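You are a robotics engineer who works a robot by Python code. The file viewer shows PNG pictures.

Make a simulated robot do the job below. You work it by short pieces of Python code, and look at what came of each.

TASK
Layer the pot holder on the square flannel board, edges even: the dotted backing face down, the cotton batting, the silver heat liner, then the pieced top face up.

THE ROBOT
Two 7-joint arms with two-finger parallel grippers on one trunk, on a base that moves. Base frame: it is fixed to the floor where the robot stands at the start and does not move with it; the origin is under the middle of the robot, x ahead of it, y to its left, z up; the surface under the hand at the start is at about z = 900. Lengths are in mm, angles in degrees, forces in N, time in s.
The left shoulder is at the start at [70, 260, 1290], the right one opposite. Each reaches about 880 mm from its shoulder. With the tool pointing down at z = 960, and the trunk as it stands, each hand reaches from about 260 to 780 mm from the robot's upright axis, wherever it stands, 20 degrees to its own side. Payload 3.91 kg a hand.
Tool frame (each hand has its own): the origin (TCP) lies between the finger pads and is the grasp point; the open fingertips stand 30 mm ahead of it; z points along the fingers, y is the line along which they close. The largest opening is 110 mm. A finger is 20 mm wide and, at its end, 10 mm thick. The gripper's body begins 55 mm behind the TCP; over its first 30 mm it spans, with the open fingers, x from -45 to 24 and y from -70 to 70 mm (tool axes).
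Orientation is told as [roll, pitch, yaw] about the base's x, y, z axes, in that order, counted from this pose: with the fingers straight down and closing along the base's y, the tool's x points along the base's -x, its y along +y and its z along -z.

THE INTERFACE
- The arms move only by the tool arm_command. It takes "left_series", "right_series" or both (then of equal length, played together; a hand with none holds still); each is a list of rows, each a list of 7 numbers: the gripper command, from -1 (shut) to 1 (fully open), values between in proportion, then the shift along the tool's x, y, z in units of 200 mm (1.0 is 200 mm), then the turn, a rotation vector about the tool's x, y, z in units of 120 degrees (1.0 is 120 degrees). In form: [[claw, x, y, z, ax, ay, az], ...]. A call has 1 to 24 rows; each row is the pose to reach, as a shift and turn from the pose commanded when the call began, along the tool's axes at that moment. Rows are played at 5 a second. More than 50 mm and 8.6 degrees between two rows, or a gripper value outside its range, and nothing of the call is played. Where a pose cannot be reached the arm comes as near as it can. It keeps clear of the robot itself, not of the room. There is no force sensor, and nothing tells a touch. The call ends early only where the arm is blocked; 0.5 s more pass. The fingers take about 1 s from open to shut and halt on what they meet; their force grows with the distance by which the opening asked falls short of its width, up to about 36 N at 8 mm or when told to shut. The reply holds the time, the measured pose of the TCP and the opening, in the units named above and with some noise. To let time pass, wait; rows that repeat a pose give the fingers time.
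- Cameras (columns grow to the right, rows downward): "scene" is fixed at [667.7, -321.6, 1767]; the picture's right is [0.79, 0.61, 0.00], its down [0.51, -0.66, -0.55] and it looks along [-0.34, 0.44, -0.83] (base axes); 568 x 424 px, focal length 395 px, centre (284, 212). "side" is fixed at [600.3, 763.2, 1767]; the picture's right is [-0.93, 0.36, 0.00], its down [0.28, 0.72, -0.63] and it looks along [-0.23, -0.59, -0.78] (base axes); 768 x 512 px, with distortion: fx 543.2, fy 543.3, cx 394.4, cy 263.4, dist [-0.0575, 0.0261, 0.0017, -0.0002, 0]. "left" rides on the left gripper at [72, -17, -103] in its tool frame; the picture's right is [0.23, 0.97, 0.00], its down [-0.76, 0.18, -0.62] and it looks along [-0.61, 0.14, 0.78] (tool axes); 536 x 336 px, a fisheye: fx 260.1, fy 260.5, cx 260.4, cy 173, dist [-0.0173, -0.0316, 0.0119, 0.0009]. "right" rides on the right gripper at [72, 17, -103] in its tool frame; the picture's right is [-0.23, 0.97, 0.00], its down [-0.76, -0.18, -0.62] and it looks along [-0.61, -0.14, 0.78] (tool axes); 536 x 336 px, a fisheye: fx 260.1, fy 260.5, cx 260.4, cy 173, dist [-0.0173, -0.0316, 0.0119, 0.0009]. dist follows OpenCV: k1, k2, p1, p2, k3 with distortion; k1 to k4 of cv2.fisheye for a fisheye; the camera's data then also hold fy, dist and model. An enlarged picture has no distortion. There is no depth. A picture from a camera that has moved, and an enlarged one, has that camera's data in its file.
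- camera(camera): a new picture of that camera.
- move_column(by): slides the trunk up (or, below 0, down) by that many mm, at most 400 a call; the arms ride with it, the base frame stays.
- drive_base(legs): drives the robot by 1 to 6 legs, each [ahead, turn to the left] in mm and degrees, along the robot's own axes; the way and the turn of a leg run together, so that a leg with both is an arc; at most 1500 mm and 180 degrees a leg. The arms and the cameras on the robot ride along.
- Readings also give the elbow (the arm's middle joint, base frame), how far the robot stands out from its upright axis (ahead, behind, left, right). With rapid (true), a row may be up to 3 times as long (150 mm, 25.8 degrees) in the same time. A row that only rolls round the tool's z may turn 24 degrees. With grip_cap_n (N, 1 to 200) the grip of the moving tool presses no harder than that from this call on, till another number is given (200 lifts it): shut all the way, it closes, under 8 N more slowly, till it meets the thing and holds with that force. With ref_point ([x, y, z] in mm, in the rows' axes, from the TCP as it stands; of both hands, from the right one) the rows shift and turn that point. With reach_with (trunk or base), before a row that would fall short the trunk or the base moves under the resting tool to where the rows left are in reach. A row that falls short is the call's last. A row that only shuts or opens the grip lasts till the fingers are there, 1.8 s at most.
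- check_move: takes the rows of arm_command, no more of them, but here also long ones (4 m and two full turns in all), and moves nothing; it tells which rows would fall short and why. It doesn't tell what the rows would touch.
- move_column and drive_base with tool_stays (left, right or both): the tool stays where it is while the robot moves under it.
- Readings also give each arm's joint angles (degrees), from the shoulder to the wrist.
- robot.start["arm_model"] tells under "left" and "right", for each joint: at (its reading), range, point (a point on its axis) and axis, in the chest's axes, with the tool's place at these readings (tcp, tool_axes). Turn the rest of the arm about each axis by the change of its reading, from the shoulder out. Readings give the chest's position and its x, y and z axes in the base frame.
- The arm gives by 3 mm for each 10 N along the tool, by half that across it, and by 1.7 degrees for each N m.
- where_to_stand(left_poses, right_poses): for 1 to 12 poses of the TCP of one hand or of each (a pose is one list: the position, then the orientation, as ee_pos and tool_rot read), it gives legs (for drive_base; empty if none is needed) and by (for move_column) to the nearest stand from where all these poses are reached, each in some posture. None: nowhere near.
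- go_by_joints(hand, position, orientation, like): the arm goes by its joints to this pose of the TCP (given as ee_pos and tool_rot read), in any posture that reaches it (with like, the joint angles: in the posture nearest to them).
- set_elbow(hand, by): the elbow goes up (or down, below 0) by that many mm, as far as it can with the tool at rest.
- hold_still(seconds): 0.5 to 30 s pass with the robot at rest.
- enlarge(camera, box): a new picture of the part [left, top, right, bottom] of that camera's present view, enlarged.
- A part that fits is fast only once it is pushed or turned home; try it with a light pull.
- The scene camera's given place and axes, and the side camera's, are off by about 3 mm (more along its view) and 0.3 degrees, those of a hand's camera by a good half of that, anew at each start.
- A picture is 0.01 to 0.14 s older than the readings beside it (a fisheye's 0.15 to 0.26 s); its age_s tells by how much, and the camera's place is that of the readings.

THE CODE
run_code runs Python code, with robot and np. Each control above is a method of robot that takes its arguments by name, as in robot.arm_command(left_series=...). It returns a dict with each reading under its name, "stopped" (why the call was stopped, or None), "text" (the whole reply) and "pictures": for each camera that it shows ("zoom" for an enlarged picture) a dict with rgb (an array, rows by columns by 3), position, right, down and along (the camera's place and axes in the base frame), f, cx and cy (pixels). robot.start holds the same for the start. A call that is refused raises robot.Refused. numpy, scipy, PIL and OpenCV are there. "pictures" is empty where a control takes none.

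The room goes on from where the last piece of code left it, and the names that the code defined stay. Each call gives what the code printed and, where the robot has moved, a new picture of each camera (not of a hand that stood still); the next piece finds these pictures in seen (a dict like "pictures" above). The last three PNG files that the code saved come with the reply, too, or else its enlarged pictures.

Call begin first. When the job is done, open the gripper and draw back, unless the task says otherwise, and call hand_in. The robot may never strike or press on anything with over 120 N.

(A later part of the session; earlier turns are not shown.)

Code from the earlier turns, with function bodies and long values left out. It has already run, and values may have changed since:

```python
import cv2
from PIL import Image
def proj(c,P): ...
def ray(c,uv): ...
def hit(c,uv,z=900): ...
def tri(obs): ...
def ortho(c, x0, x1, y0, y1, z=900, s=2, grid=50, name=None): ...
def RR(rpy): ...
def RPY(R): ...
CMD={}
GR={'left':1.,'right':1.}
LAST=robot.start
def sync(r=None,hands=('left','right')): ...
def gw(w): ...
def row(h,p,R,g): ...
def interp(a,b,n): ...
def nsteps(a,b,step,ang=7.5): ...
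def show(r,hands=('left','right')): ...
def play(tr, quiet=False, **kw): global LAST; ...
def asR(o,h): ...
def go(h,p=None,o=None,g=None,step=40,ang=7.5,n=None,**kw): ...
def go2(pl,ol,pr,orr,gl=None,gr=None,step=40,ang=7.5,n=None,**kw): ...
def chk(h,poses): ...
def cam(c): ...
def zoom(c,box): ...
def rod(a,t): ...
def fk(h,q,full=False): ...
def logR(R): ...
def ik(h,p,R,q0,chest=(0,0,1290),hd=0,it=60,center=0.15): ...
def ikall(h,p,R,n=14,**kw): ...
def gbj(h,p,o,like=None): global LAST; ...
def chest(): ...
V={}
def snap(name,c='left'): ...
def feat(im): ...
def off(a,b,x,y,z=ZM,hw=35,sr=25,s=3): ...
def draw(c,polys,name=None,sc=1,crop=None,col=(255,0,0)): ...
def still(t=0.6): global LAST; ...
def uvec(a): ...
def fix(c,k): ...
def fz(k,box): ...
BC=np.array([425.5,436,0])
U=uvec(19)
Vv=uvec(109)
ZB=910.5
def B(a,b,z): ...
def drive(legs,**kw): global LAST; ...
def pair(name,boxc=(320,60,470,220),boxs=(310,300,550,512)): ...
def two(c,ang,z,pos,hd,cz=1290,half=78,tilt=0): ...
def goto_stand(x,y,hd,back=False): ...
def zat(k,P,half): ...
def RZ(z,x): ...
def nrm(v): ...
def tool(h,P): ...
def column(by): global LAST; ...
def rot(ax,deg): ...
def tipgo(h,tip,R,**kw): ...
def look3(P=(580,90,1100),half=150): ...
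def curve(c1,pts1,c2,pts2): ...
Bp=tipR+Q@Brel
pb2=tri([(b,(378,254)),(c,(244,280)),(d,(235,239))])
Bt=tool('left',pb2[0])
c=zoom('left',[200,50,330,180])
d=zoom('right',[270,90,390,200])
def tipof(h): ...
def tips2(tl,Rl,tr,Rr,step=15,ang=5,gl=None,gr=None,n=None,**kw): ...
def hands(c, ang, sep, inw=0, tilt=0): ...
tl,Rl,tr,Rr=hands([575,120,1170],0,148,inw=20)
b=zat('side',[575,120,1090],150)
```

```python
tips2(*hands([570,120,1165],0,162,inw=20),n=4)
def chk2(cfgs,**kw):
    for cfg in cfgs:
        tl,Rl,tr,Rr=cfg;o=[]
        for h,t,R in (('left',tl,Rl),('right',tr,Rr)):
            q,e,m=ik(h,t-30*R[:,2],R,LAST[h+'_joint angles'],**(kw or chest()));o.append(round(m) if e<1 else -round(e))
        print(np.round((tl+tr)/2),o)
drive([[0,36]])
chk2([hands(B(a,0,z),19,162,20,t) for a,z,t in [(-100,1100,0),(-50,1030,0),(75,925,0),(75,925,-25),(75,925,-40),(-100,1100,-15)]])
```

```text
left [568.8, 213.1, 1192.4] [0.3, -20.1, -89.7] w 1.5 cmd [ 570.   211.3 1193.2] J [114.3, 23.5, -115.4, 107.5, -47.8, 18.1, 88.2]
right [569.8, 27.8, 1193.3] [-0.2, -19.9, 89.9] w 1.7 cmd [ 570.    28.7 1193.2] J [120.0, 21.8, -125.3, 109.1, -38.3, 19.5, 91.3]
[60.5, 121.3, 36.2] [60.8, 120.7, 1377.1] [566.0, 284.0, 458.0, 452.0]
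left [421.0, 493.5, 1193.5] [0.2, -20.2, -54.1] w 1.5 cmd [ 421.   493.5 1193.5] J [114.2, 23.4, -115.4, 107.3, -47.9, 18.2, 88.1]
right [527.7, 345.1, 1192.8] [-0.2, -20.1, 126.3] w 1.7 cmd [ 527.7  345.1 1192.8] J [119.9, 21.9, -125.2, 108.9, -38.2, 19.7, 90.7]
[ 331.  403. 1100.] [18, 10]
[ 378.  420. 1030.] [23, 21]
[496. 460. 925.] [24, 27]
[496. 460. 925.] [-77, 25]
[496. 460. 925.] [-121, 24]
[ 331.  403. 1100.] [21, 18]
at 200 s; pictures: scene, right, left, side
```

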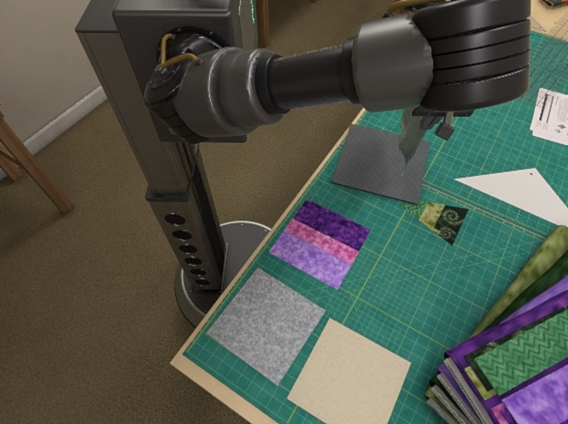

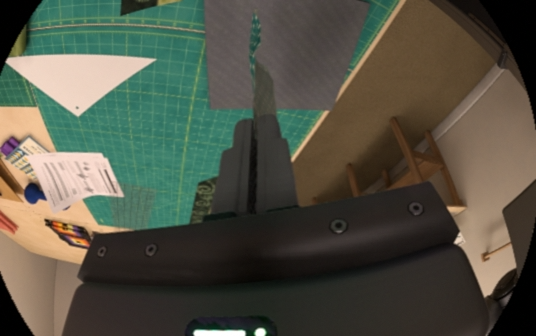

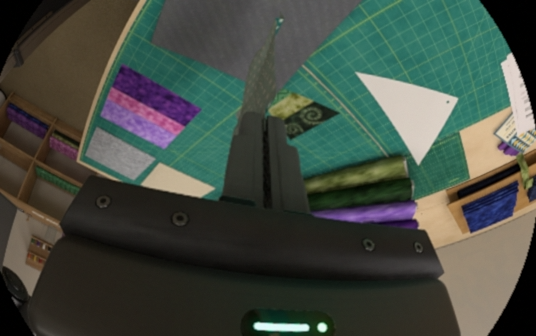

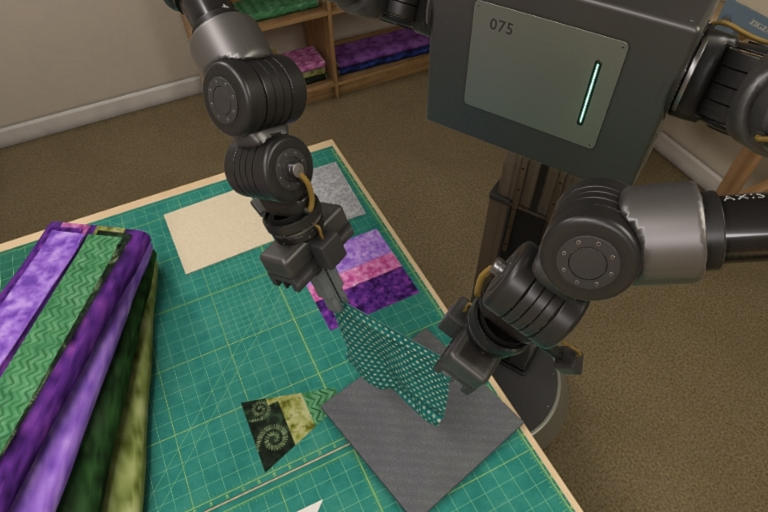

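```python
tips2(*hands(B(-60,0,1185),19,162,20),step=15,ang=3)
column(-70)
tips2(*hands(B(-110,0,1100),19,162,20),step=10);still(1.5)
chk2([hands(B(a,0,z),19,162,20,t) for a,z,t in [(75,925,0),(75,925,-15),(75,925,-25)]])
BX=dict(boxc=(315,70,465,215),boxs=(310,280,550,512))
pair('o1.png',**BX)
def path2(cfgs,step=8,ang=4,**kw):
    TL=[];TR=[];cur=(tipof('left'),CMD['left'][1],tipof('right'),CMD['right'][1])
    for cfg in cfgs:
        n=max(nsteps(cur[:2],cfg[:2],step,ang),nsteps(cur[2:],cfg[2:],step,ang))
        TL+=[(p-30*R[:,2],R,GR['left']) for p,R in interp(cur[:2],cfg[:2],n)]
        TR+=[(p-30*R[:,2],R,GR['right']) for p,R in interp(cur[2:],cfg[2:],n)];cur=cfg
    return play({'left':TL,'right':TR},**kw)
path2([hands(B(a,0,z),19,162,20) for a,z in [(-106,1080),(-85,1062),(-60,1040)]]);still(0.6)
pair('o2.png',**BX)
```

```text
left [337.1, 502.3, 1213.0] [0.2, -20.0, -71.1] w 1.5 cmd [ 339.1  502.8 1213.2] J [119.0, 32.6, -115.9, 119.0, -50.0, 23.3, 73.5]
right [398.3, 329.2, 1213.1] [-0.2, -20.1, 109.1] w 1.7 cmd [ 398.5  330.2 1213.2] J [124.6, 13.7, -115.3, 130.8, -41.5, 1.7, 133.7]
[60.7, 122.2, 1308.7]
left [338.3, 501.7, 1142.0] [0.2, -20.0, -71.1] w 1.5 cmd [ 338.3  501.7 1142. ] J [119.5, 32.3, -117.0, 119.1, -48.9, 23.2, 73.7]
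right [397.9, 329.5, 1144.7] [-0.1, -20.1, 109.1] w 1.7 cmd [ 397.9  329.5 1144.7] J [125.0, 13.5, -115.9, 130.8, -40.8, 1.7, 133.7]
left [292.4, 485.3, 1128.7] [-0.2, -20.2, -70.8] w 1.5 cmd [ 291.8  486.5 1128.2] J [119.0, 36.6, -116.4, 129.4, -49.0, 17.9, 78.1]
right [352.9, 313.6, 1127.2] [0.3, -20.0, 108.8] w 1.7 cmd [ 351.2  313.9 1128.2] J [124.0, 8.0, -113.8, 137.1, -41.3, -5.2, 143.3]
[496. 460. 925.] [23, 25]
[496. 460. 925.] [19, 25]
[496. 460. 925.] [-26, 25]
left [339.5, 501.8, 1068.0] [-0.2, -20.2, -70.8] w 1.5 cmd [ 339.1  502.8 1068.2] J [110.4, 31.4, -119.9, 117.7, -46.6, 14.7, 69.7]
right [398.2, 330.2, 1066.4] [0.3, -20.0, 108.8] w 1.7 cmd [ 398.5  330.2 1068.2] J [114.4, 11.0, -120.8, 129.2, -40.0, -9.0, 129.3]
at 214 s; pictures: scene, right, left, side, o1.png, o2.png
```

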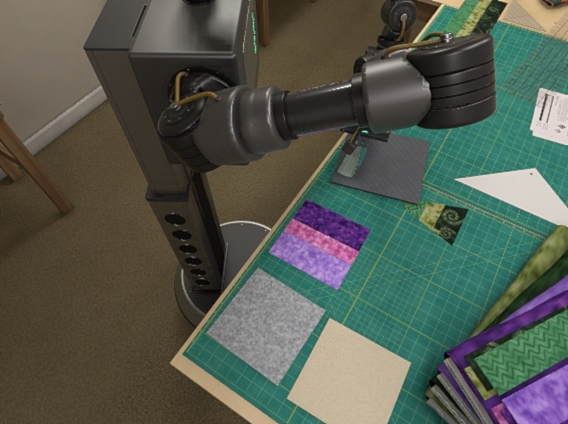

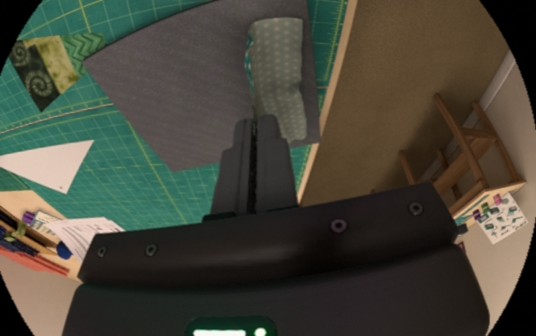

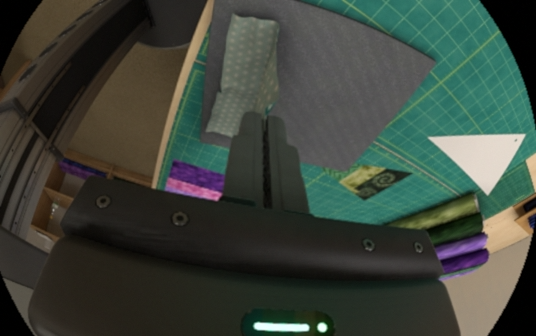

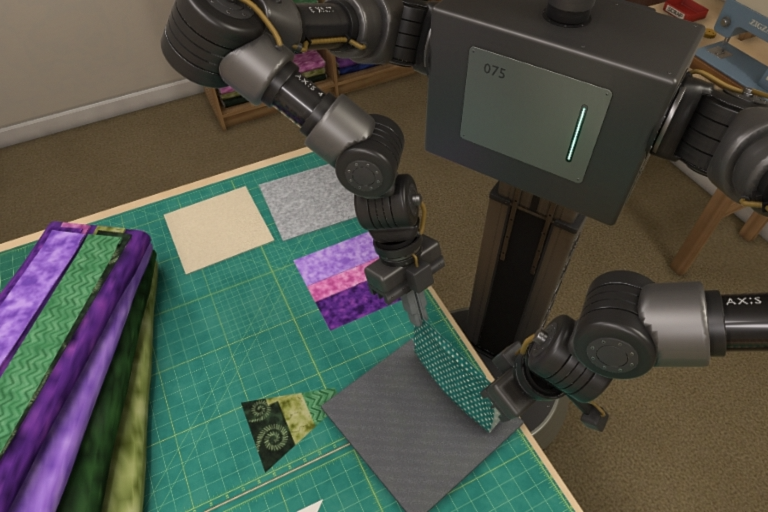

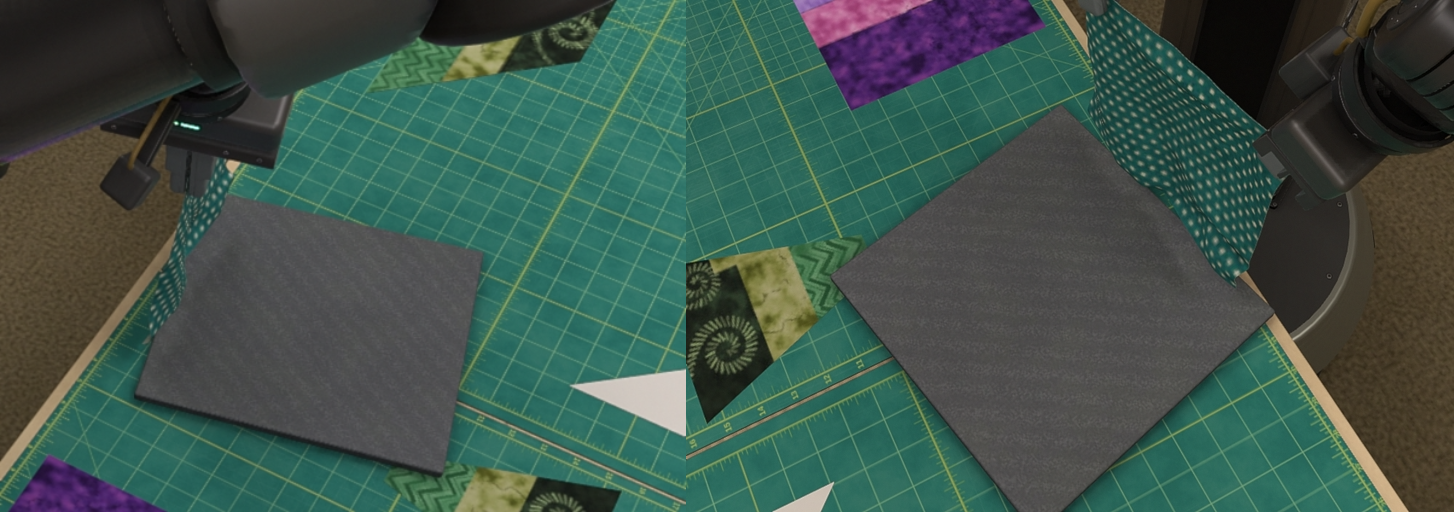

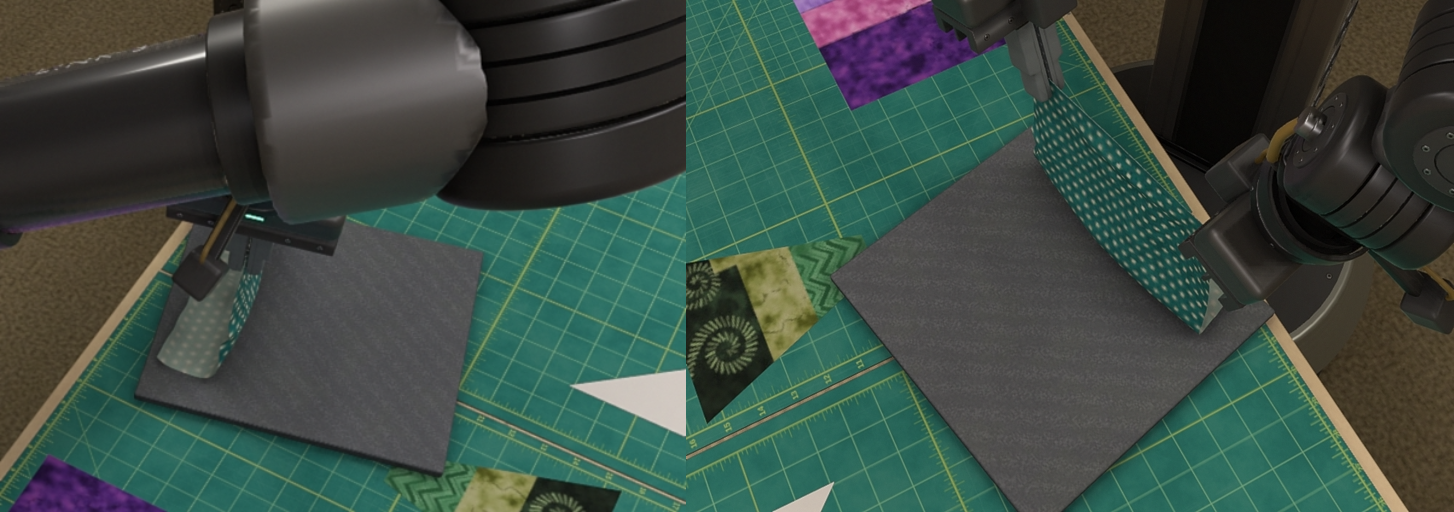

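```python
def orthoB(c,z=None,s=2.4,h=140,ctr=(0,0),box=95,name=None,ticks=True):
    z=ZB if z is None else z
    n=int(2*h*s);aa=ctr[0]+h-np.arange(n)/s;bb=ctr[1]+h-np.arange(n)/s
    Bg,Ag=np.meshgrid(bb,aa);P=BC+Ag[...,None]*U+Bg[...,None]*Vv+np.array([0,0,z])
    uv=proj(c,P).astype(np.float32);im=cv2.remap(np.ascontiguousarray(c['rgb']),uv[...,0],uv[...,1],cv2.INTER_CUBIC)
    px=lambda a,b:(int(round((ctr[1]+h-b)*s)),int(round((ctr[0]+h-a)*s)))
    if box:
        for a in (-box,0,box):
            for b in (-box,0,box):
                if a or b: cv2.drawMarker(im,px(a,b),(255,0,0),0,9,1)
    if ticks:
        for t in range(-200,201,20):
            x,y=px(t,t);cv2.line(im,(0,y),(6,y),(255,255,0));cv2.putText(im,str(t),(7,y+4),0,0.33,(255,255,0))
            cv2.line(im,(x,0),(x,6),(255,255,0));cv2.putText(im,str(t),(x-10,17),0,0.33,(255,255,0))
    if name: Image.fromarray(im).save(name)
    return im
def four(z=None,name='o1.png',keys=('left','right','side','scene')):
    cs={}
    for k in keys:
        cs[k]=zoom(k,[110,0,420,210]) if k in('left','right') else fz(k,[310,310,530,512] if k=='side' else [325,115,440,210])
    ims=[orthoB(cs[k],z) for k in keys]
    Image.fromarray(np.vstack([np.hstack(ims[:2]),np.hstack(ims[2:])]) if len(ims)==4 else np.hstack(ims)).save(name);return cs
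path2([hands(B(a,0,z),19,162,20,t) for a,z,t in [(-35,1022,0),(12,976,-5),(50,942,-12)]]);still(0.8)
cs=four(ZB+1)
```

```text
left [448.3, 542.2, 969.1] [-13.0, -19.6, -66.3] w 1.5 cmd [448.6 540.5 969.6] J [96.6, 10.8, -127.8, 72.0, -47.8, 39.0, 53.4]
right [508.8, 366.0, 967.6] [12.7, -19.6, 104.7] w 1.7 cmd [508.  367.9 969.6] J [97.8, 17.8, -124.7, 98.0, -35.2, 11.8, 101.1]
at 220 s; pictures: scene, right, left, side, o1.png
```

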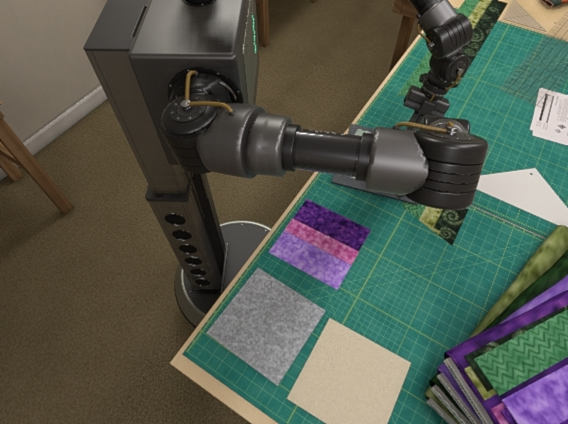

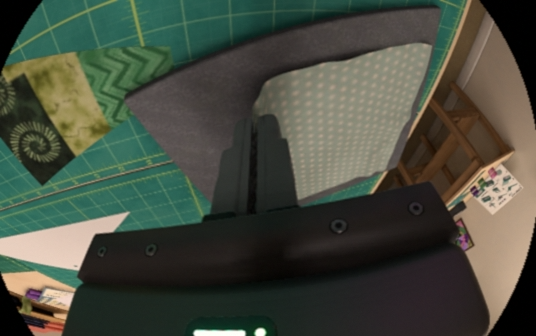

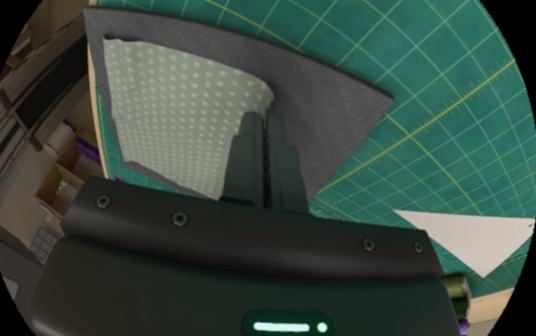

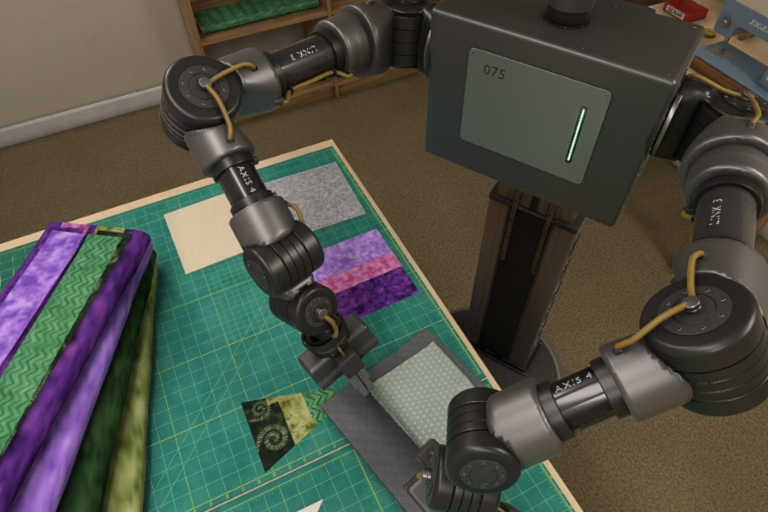

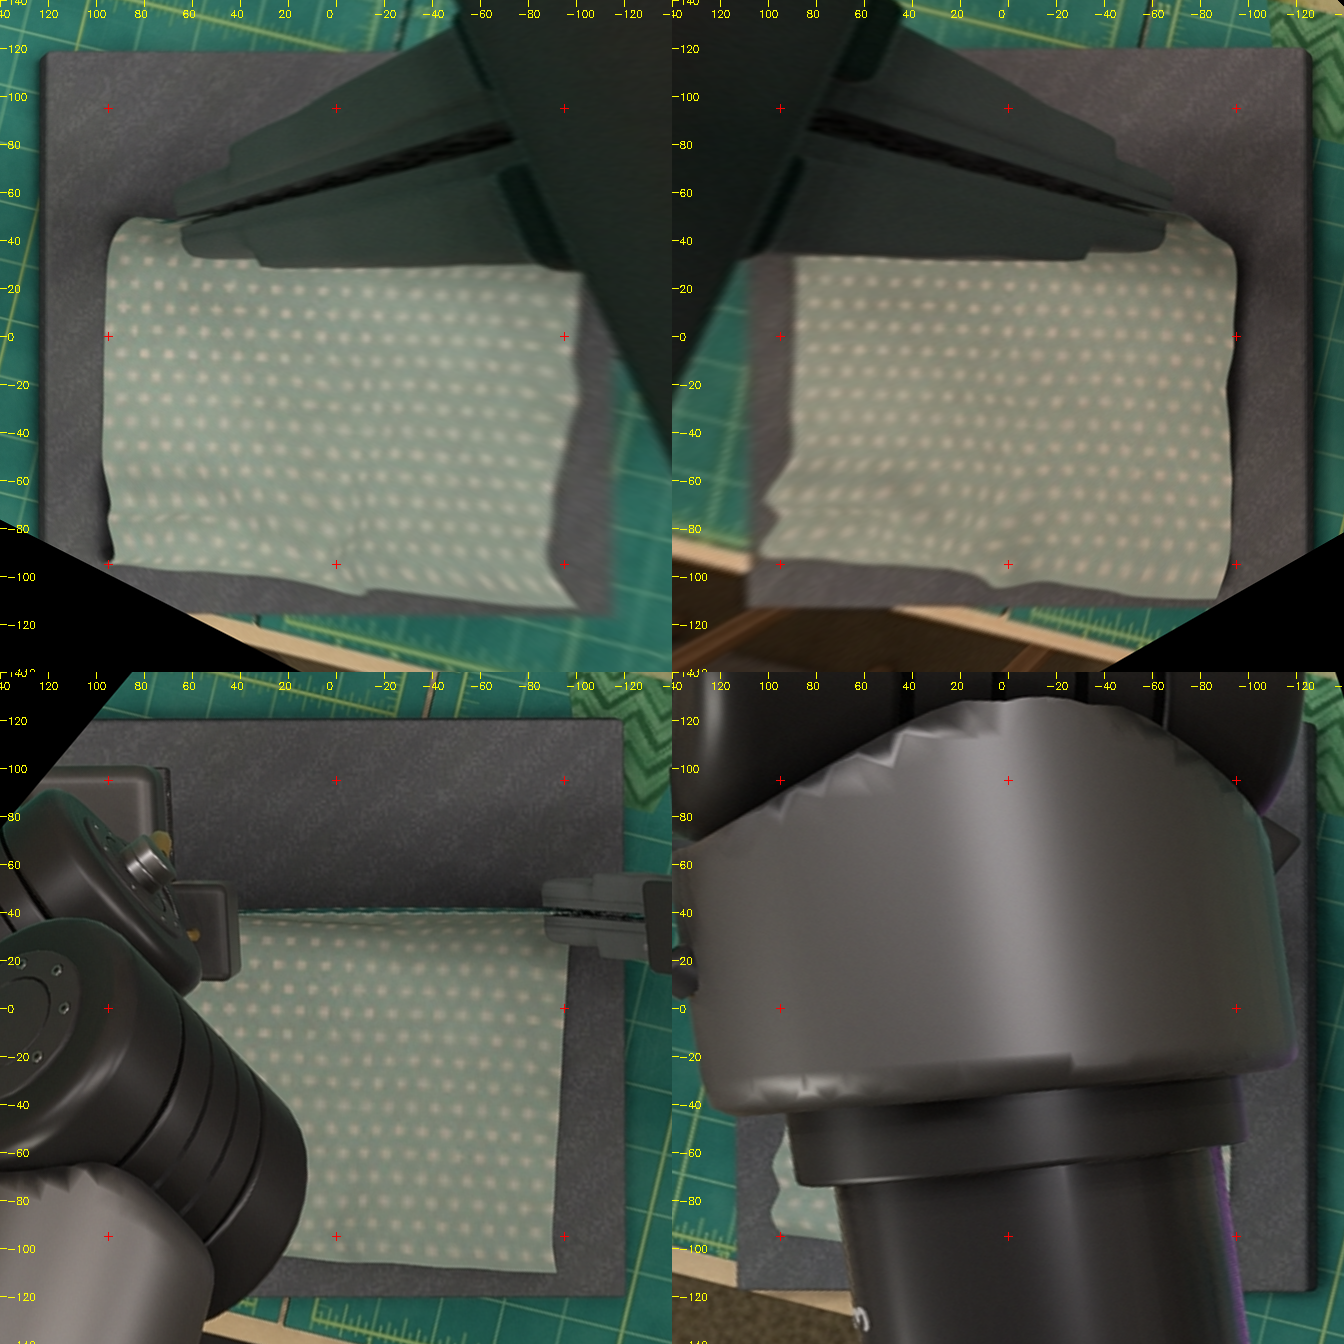

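```python
ZB=908.5
path2([hands(B(a,b,z),19,163,20,t) for a,b,z,t in [(58,3,934,-14),(63,-3,930,-15),(67,0,926,-15)]],step=4);still(0.8)
cs=four(ZB+1,keys=('left','right'))
Image.fromarray(np.hstack([zoom('left',[80,20,200,190])['rgb'],zoom('right',[330,30,450,200])['rgb']])).save('o2.png')
```

```text
left [464.5, 548.3, 953.5] [-16.4, -19.2, -65.6] w 1.5 cmd [465.9 546.9 953.2] J [93.6, 4.6, -132.2, 59.3, -49.2, 48.0, 49.2]
right [525.7, 370.6, 952.6] [15.8, -19.3, 103.5] w 1.7 cmd [525.6 373.4 953.2] J [95.2, 17.1, -125.3, 90.6, -34.9, 18.1, 97.7]
at 223 s; pictures: scene, right, left, side, o1.png, o2.png
```

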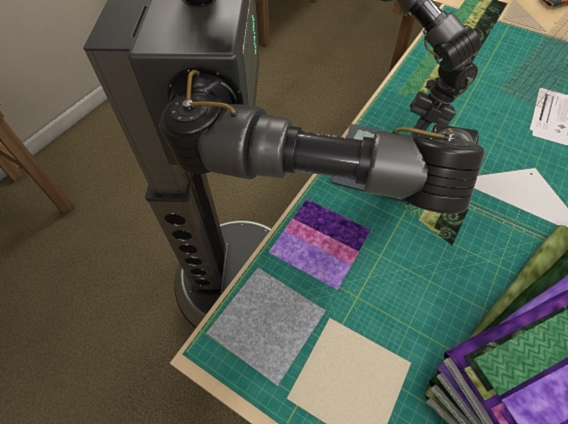

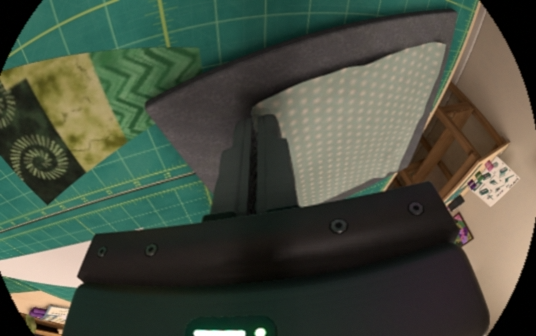

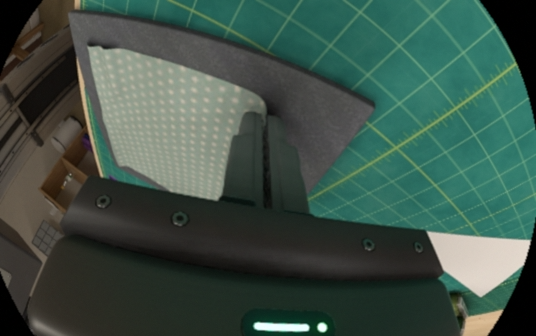

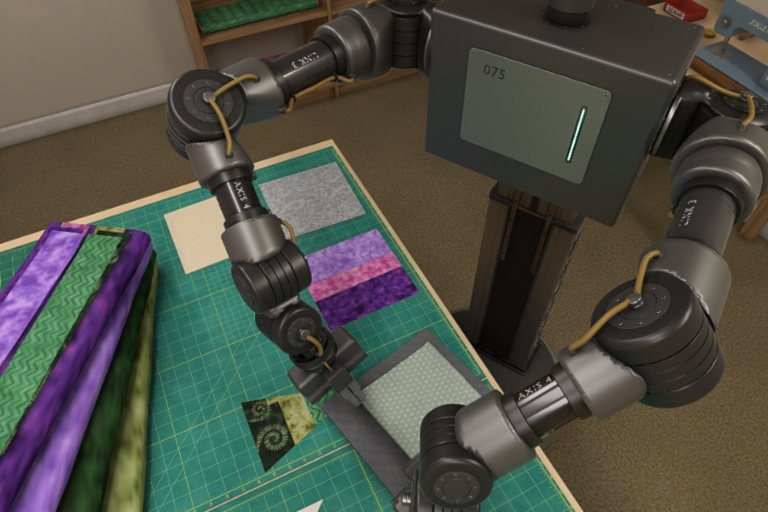

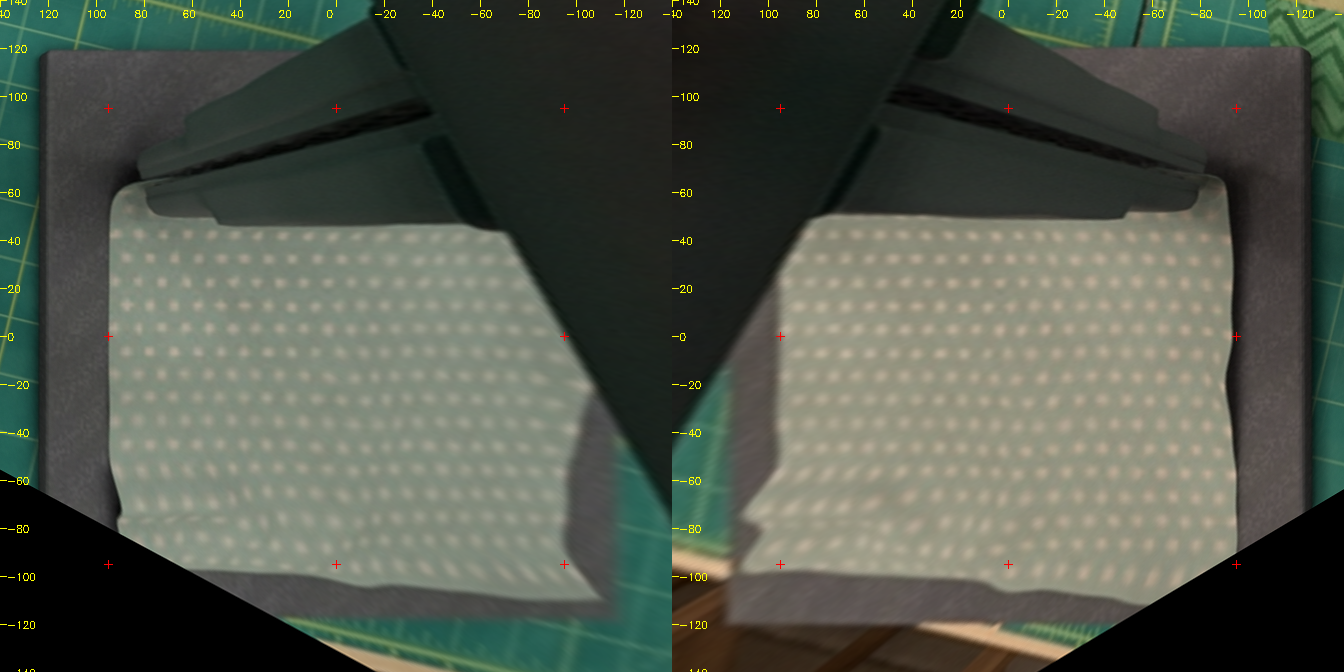

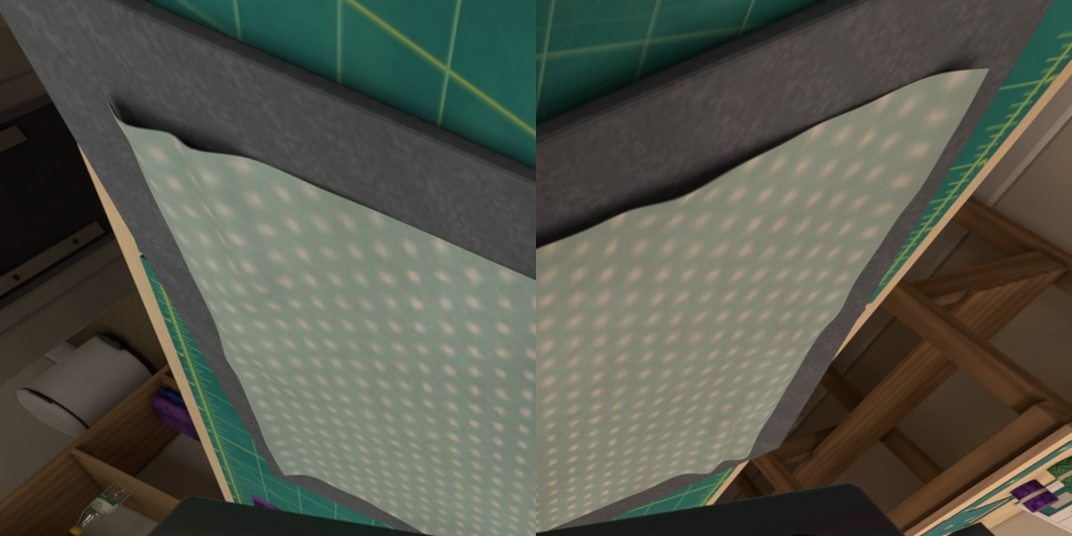

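```python
path2([hands(B(a,b,z),19,163,20,t) for a,b,z,t in [(73,0,925,-15),(80,0,923,-14)]],step=3);still(0.8)
cs={k:cam(k) for k in ('left','right')}
cs['side']=fz('side',[330,320,530,490]);cs['scene']=fz('scene',[325,115,440,210])
ims=[orthoB(cs[k],ZB+1) for k in cs];Image.fromarray(np.vstack([np.hstack(ims[:2]),np.hstack(ims[2:])])).save('o1.png')
Image.fromarray(np.hstack([zoom('left',[70,30,170,190])['rgb'],zoom('right',[360,30,460,200])['rgb']])).save('o2.png')
```

```text
left [475.4, 551.8, 950.4] [-15.1, -19.3, -65.9] w 1.5 cmd [477.7 551.  950.4] J [92.8, 3.1, -133.2, 55.7, -48.5, 49.1, 48.3]
right [537.8, 377.1, 949.6] [15.1, -19.2, 103.7] w 1.7 cmd [537.5 377.5 950.4] J [94.9, 16.5, -125.6, 87.9, -35.1, 19.2, 96.3]
at 225 s; pictures: scene, right, left, side, o1.png, o2.png
```

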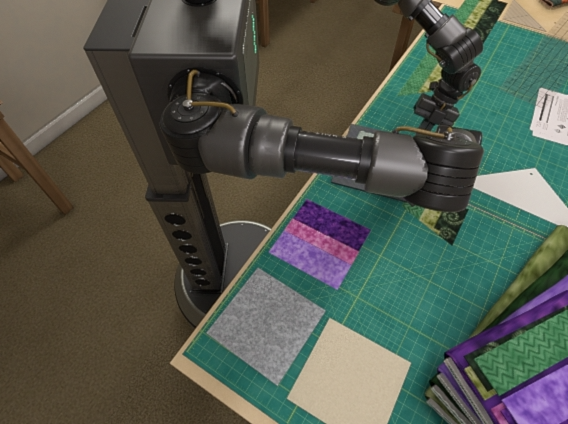

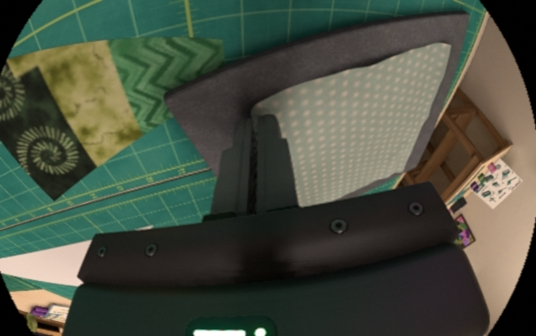

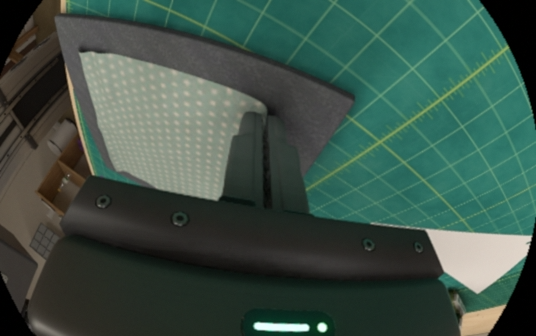

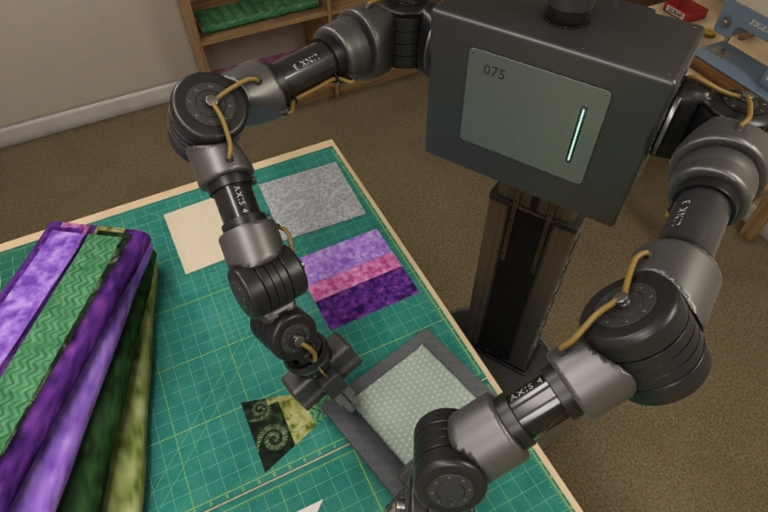

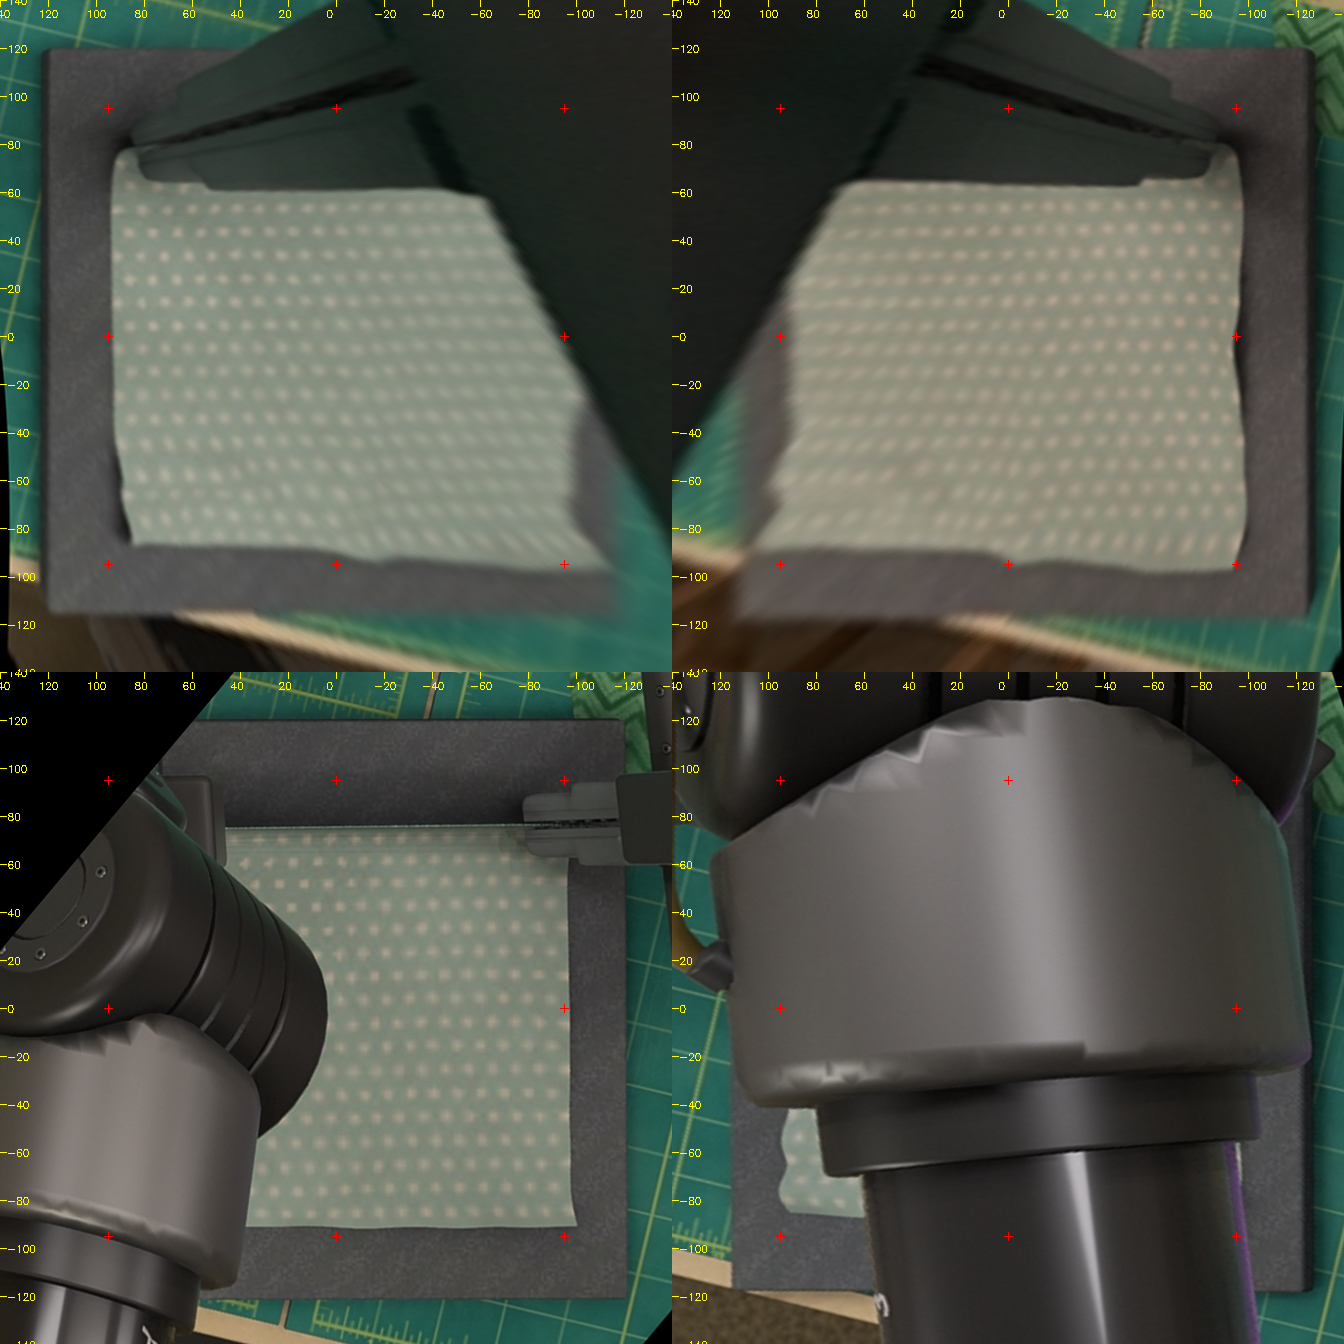

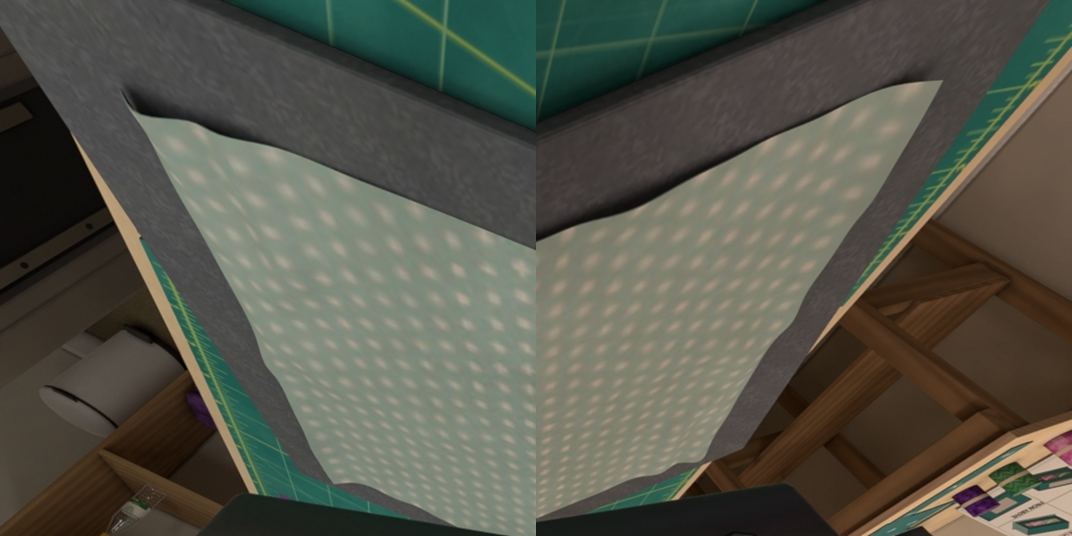

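```python
tips2(*hands(B(79,0,921),19,163,20,-12),n=2)
go2(None,None,None,None,gl=gw(12),gr=gw(12),n=3)
go2(None,None,None,None,gl=gw(34),gr=gw(34),n=3)
tips2(*hands(B(84,0,950),19,170,20,-8),step=6)
tips2(*hands(B(20,0,1090),19,330,10,0),step=25);still(0.8)
cs={k:zoom(k,[110,0,420,200]) for k in ('left','right')}
cs['side']=fz('side',[330,320,530,512]);cs['scene']=fz('scene',[325,115,440,210])
ims=[orthoB(cs[k],ZB+1) for k in cs];Image.fromarray(np.vstack([np.hstack(ims[:2]),np.hstack(ims[2:])])).save('o1.png')
```

```text
left [475.9, 549.8, 947.7] [-12.8, -19.6, -66.5] w 1.5 cmd [475.9 550.4 948.6] J [92.9, 5.3, -131.0, 59.2, -47.6, 44.6, 49.0]
right [536.5, 375.4, 947.7] [13.2, -19.6, 104.3] w 1.7 cmd [535.6 376.9 948.6] J [95.0, 16.7, -125.6, 89.5, -34.9, 16.3, 96.4]
left [474.1, 551.8, 949.5] [-12.8, -19.6, -66.5] w 11.6 cmd [475.9 550.4 948.6] J [93.0, 5.4, -131.0, 59.3, -47.7, 44.7, 48.9]
right [536.6, 375.2, 947.5] [12.9, -19.7, 104.5] w 11.7 cmd [535.6 376.9 948.6] J [95.0, 16.8, -125.6, 89.9, -34.8, 15.6, 96.3]
left [474.1, 551.5, 949.1] [-12.8, -19.6, -66.5] w 33.5 cmd [475.9 550.4 948.6] J [92.9, 5.4, -131.0, 59.3, -47.7, 44.7, 48.9]
right [535.8, 374.8, 947.1] [12.9, -19.7, 104.5] w 33.6 cmd [535.6 376.9 948.6] J [95.0, 16.9, -125.6, 90.1, -34.8, 15.5, 96.4]
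left [475.9, 554.8, 977.6] [-8.8, -19.5, -67.9] w 33.5 cmd [477.6 554.7 977.9] J [96.9, 9.0, -127.5, 66.3, -48.3, 39.7, 50.2]
right [540.7, 374.7, 976.0] [8.4, -19.5, 105.8] w 33.6 cmd [539.6 374.6 977.9] J [100.0, 17.5, -126.1, 95.1, -35.6, 12.5, 99.0]
left [387.7, 603.3, 1119.2] [-0.1, -9.8, -70.9] w 33.5 cmd [ 389.   603.4 1119.5] J [117.0, 25.8, -123.1, 96.8, -58.2, 27.5, 54.7]
right [498.8, 281.9, 1119.0] [0.1, -9.8, 108.5] w 33.6 cmd [ 499.8  281.6 1119.5] J [122.7, 22.2, -121.9, 123.5, -49.5, 11.2, 116.9]
at 234 s; pictures: scene, right, left, side, o1.png
```

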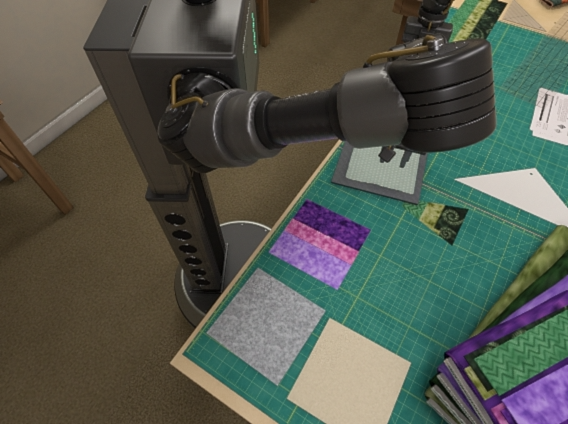

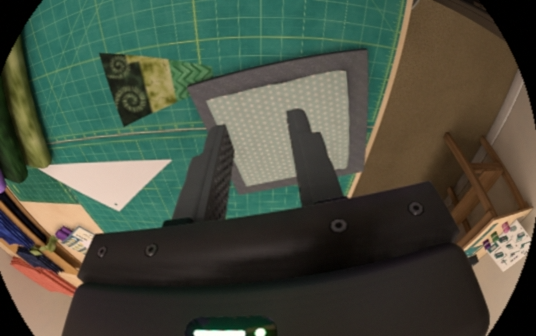

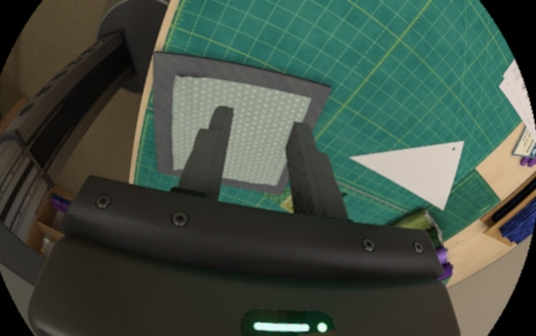

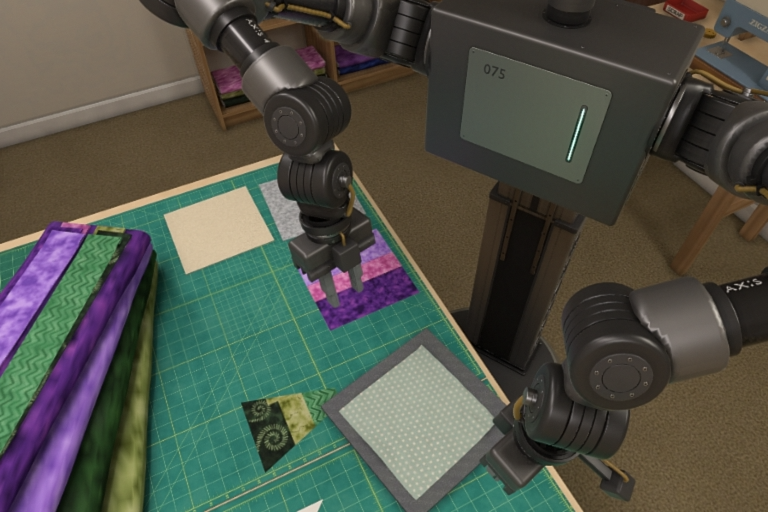

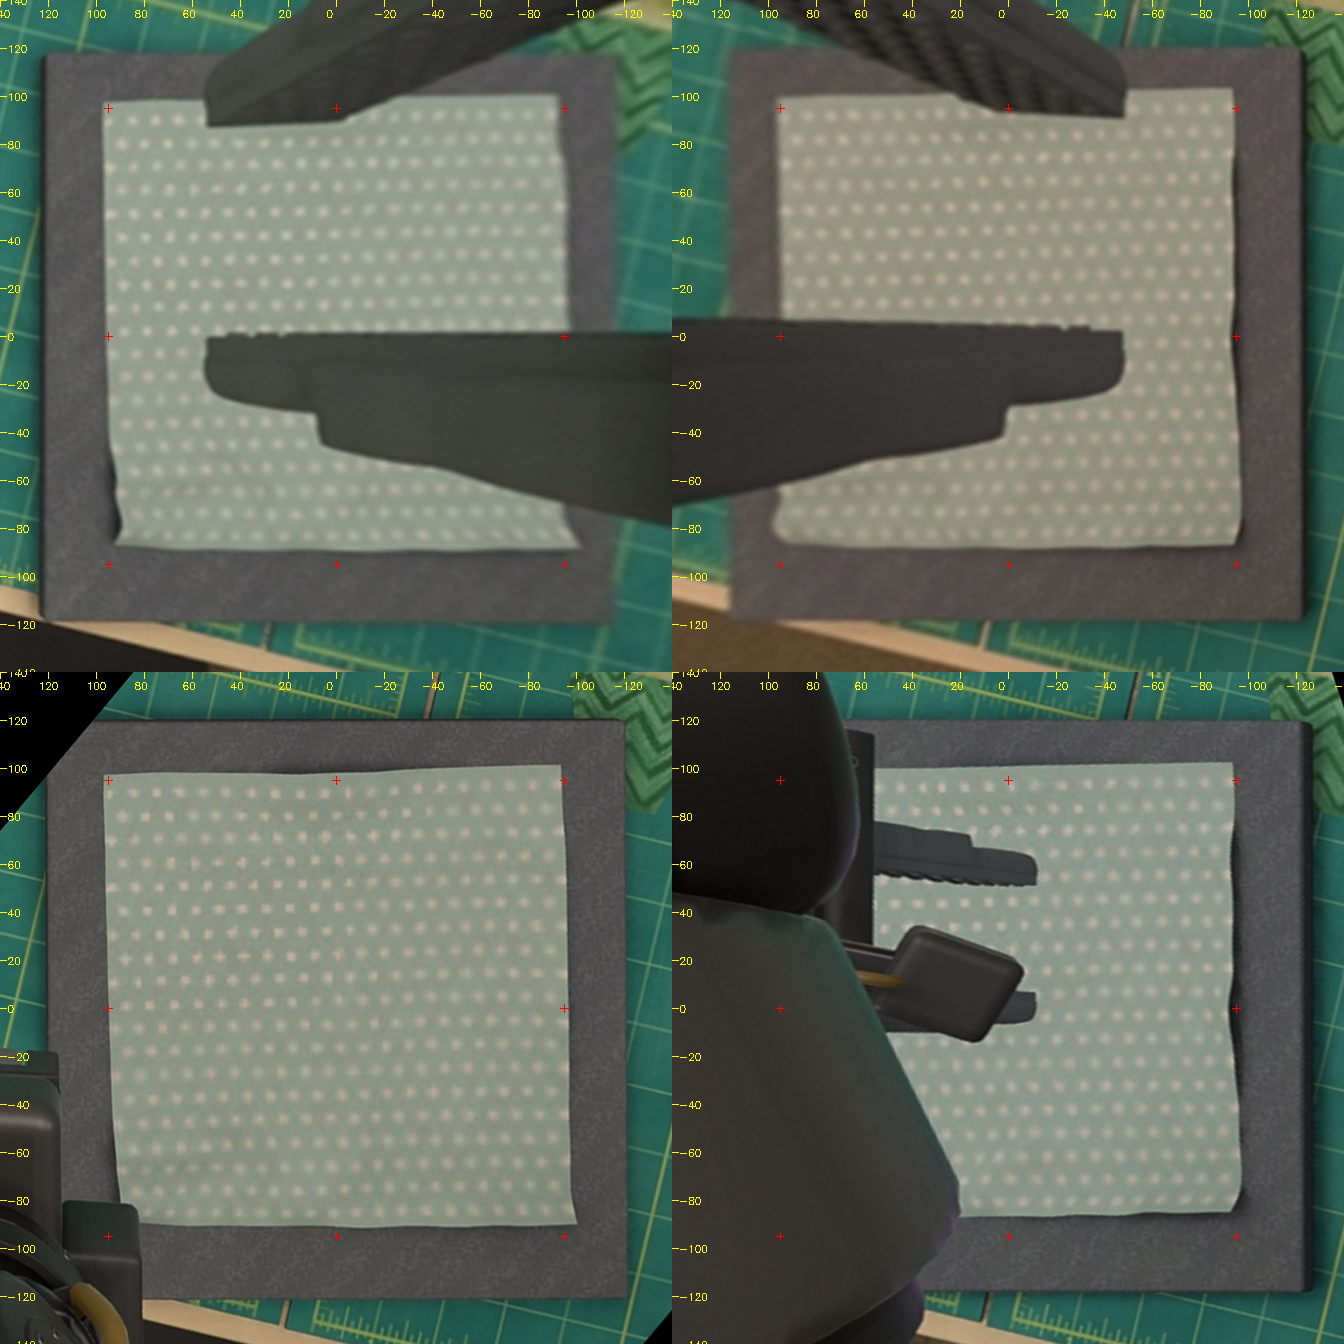

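```python
V['back_side']=cs['side']
tips2(*hands(np.array([60.7,121,1080])+uvec(36)*500,36,260,0,0),step=25)
drive([[0,-58]])
chk2([hands([600,-135,z],8,156,0,0) for z in (904,1000,1120)])
tips2(*hands([620,-135,1030],8,260,0,0),step=25,gl=-1,gr=-1);still(0.8)
cs={k:zoom(k,[110,0,420,200]) for k in ('left','right')}
cs['side']=fz('side',[150,170,290,290]);cs['scene']=fz('scene',[275,305,425,424])
ims=[ortho(cs[k],530,810,-270,20,z=904,s=2.3,grid=20) for k in cs];Image.fromarray(np.vstack([np.hstack(ims[:2]),np.hstack(ims[2:])])).save('o1.png')
```

```text
left [390.3, 518.7, 1109.9] [0.1, 0.0, -53.8] w 33.5 cmd [ 388.8  520.1 1110. ] J [115.9, 15.6, -116.7, 106.4, -64.8, 18.5, 89.1]
right [543.5, 308.8, 1106.3] [0.2, 0.1, 126.1] w 33.6 cmd [ 541.6  309.7 1110. ] J [121.4, 13.4, -126.7, 107.7, -54.2, 21.1, 91.3]
[59.4, 122.6, -22.6] [60.1, 120.6, 1307.2] [557.0, 284.0, 405.0, 394.0]
left [572.4, 46.3, 1109.3] [0.2, 0.1, -112.6] w 33.5 cmd [ 572.4   46.3 1109.3] J [115.8, 15.6, -116.7, 106.3, -64.9, 18.5, 88.9]
right [471.2, -193.7, 1106.8] [0.1, 0.0, 67.1] w 33.6 cmd [ 471.2 -193.7 1106.8] J [121.3, 13.4, -126.5, 107.7, -54.2, 21.0, 91.3]
[ 600. -135.  904.] [15, 14]
[ 600. -135. 1000.] [15, 14]
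[ 600. -135. 1120.] [15, 13]
left [600.1, -6.5, 1060.1] [-0.2, 0.0, -82.0] w 0.1 cmd [ 601.9   -6.3 1060. ] J [106.9, 8.2, -116.2, 89.4, -66.6, 17.1, 111.4]
right [637.2, -263.0, 1060.6] [0.4, -0.2, 98.0] w 0.0 cmd [ 638.1 -263.7 1060. ] J [102.2, -4.4, -135.6, 42.9, -64.4, 41.9, 21.2]
at 243 s; pictures: scene, right, left, side, o1.png
```

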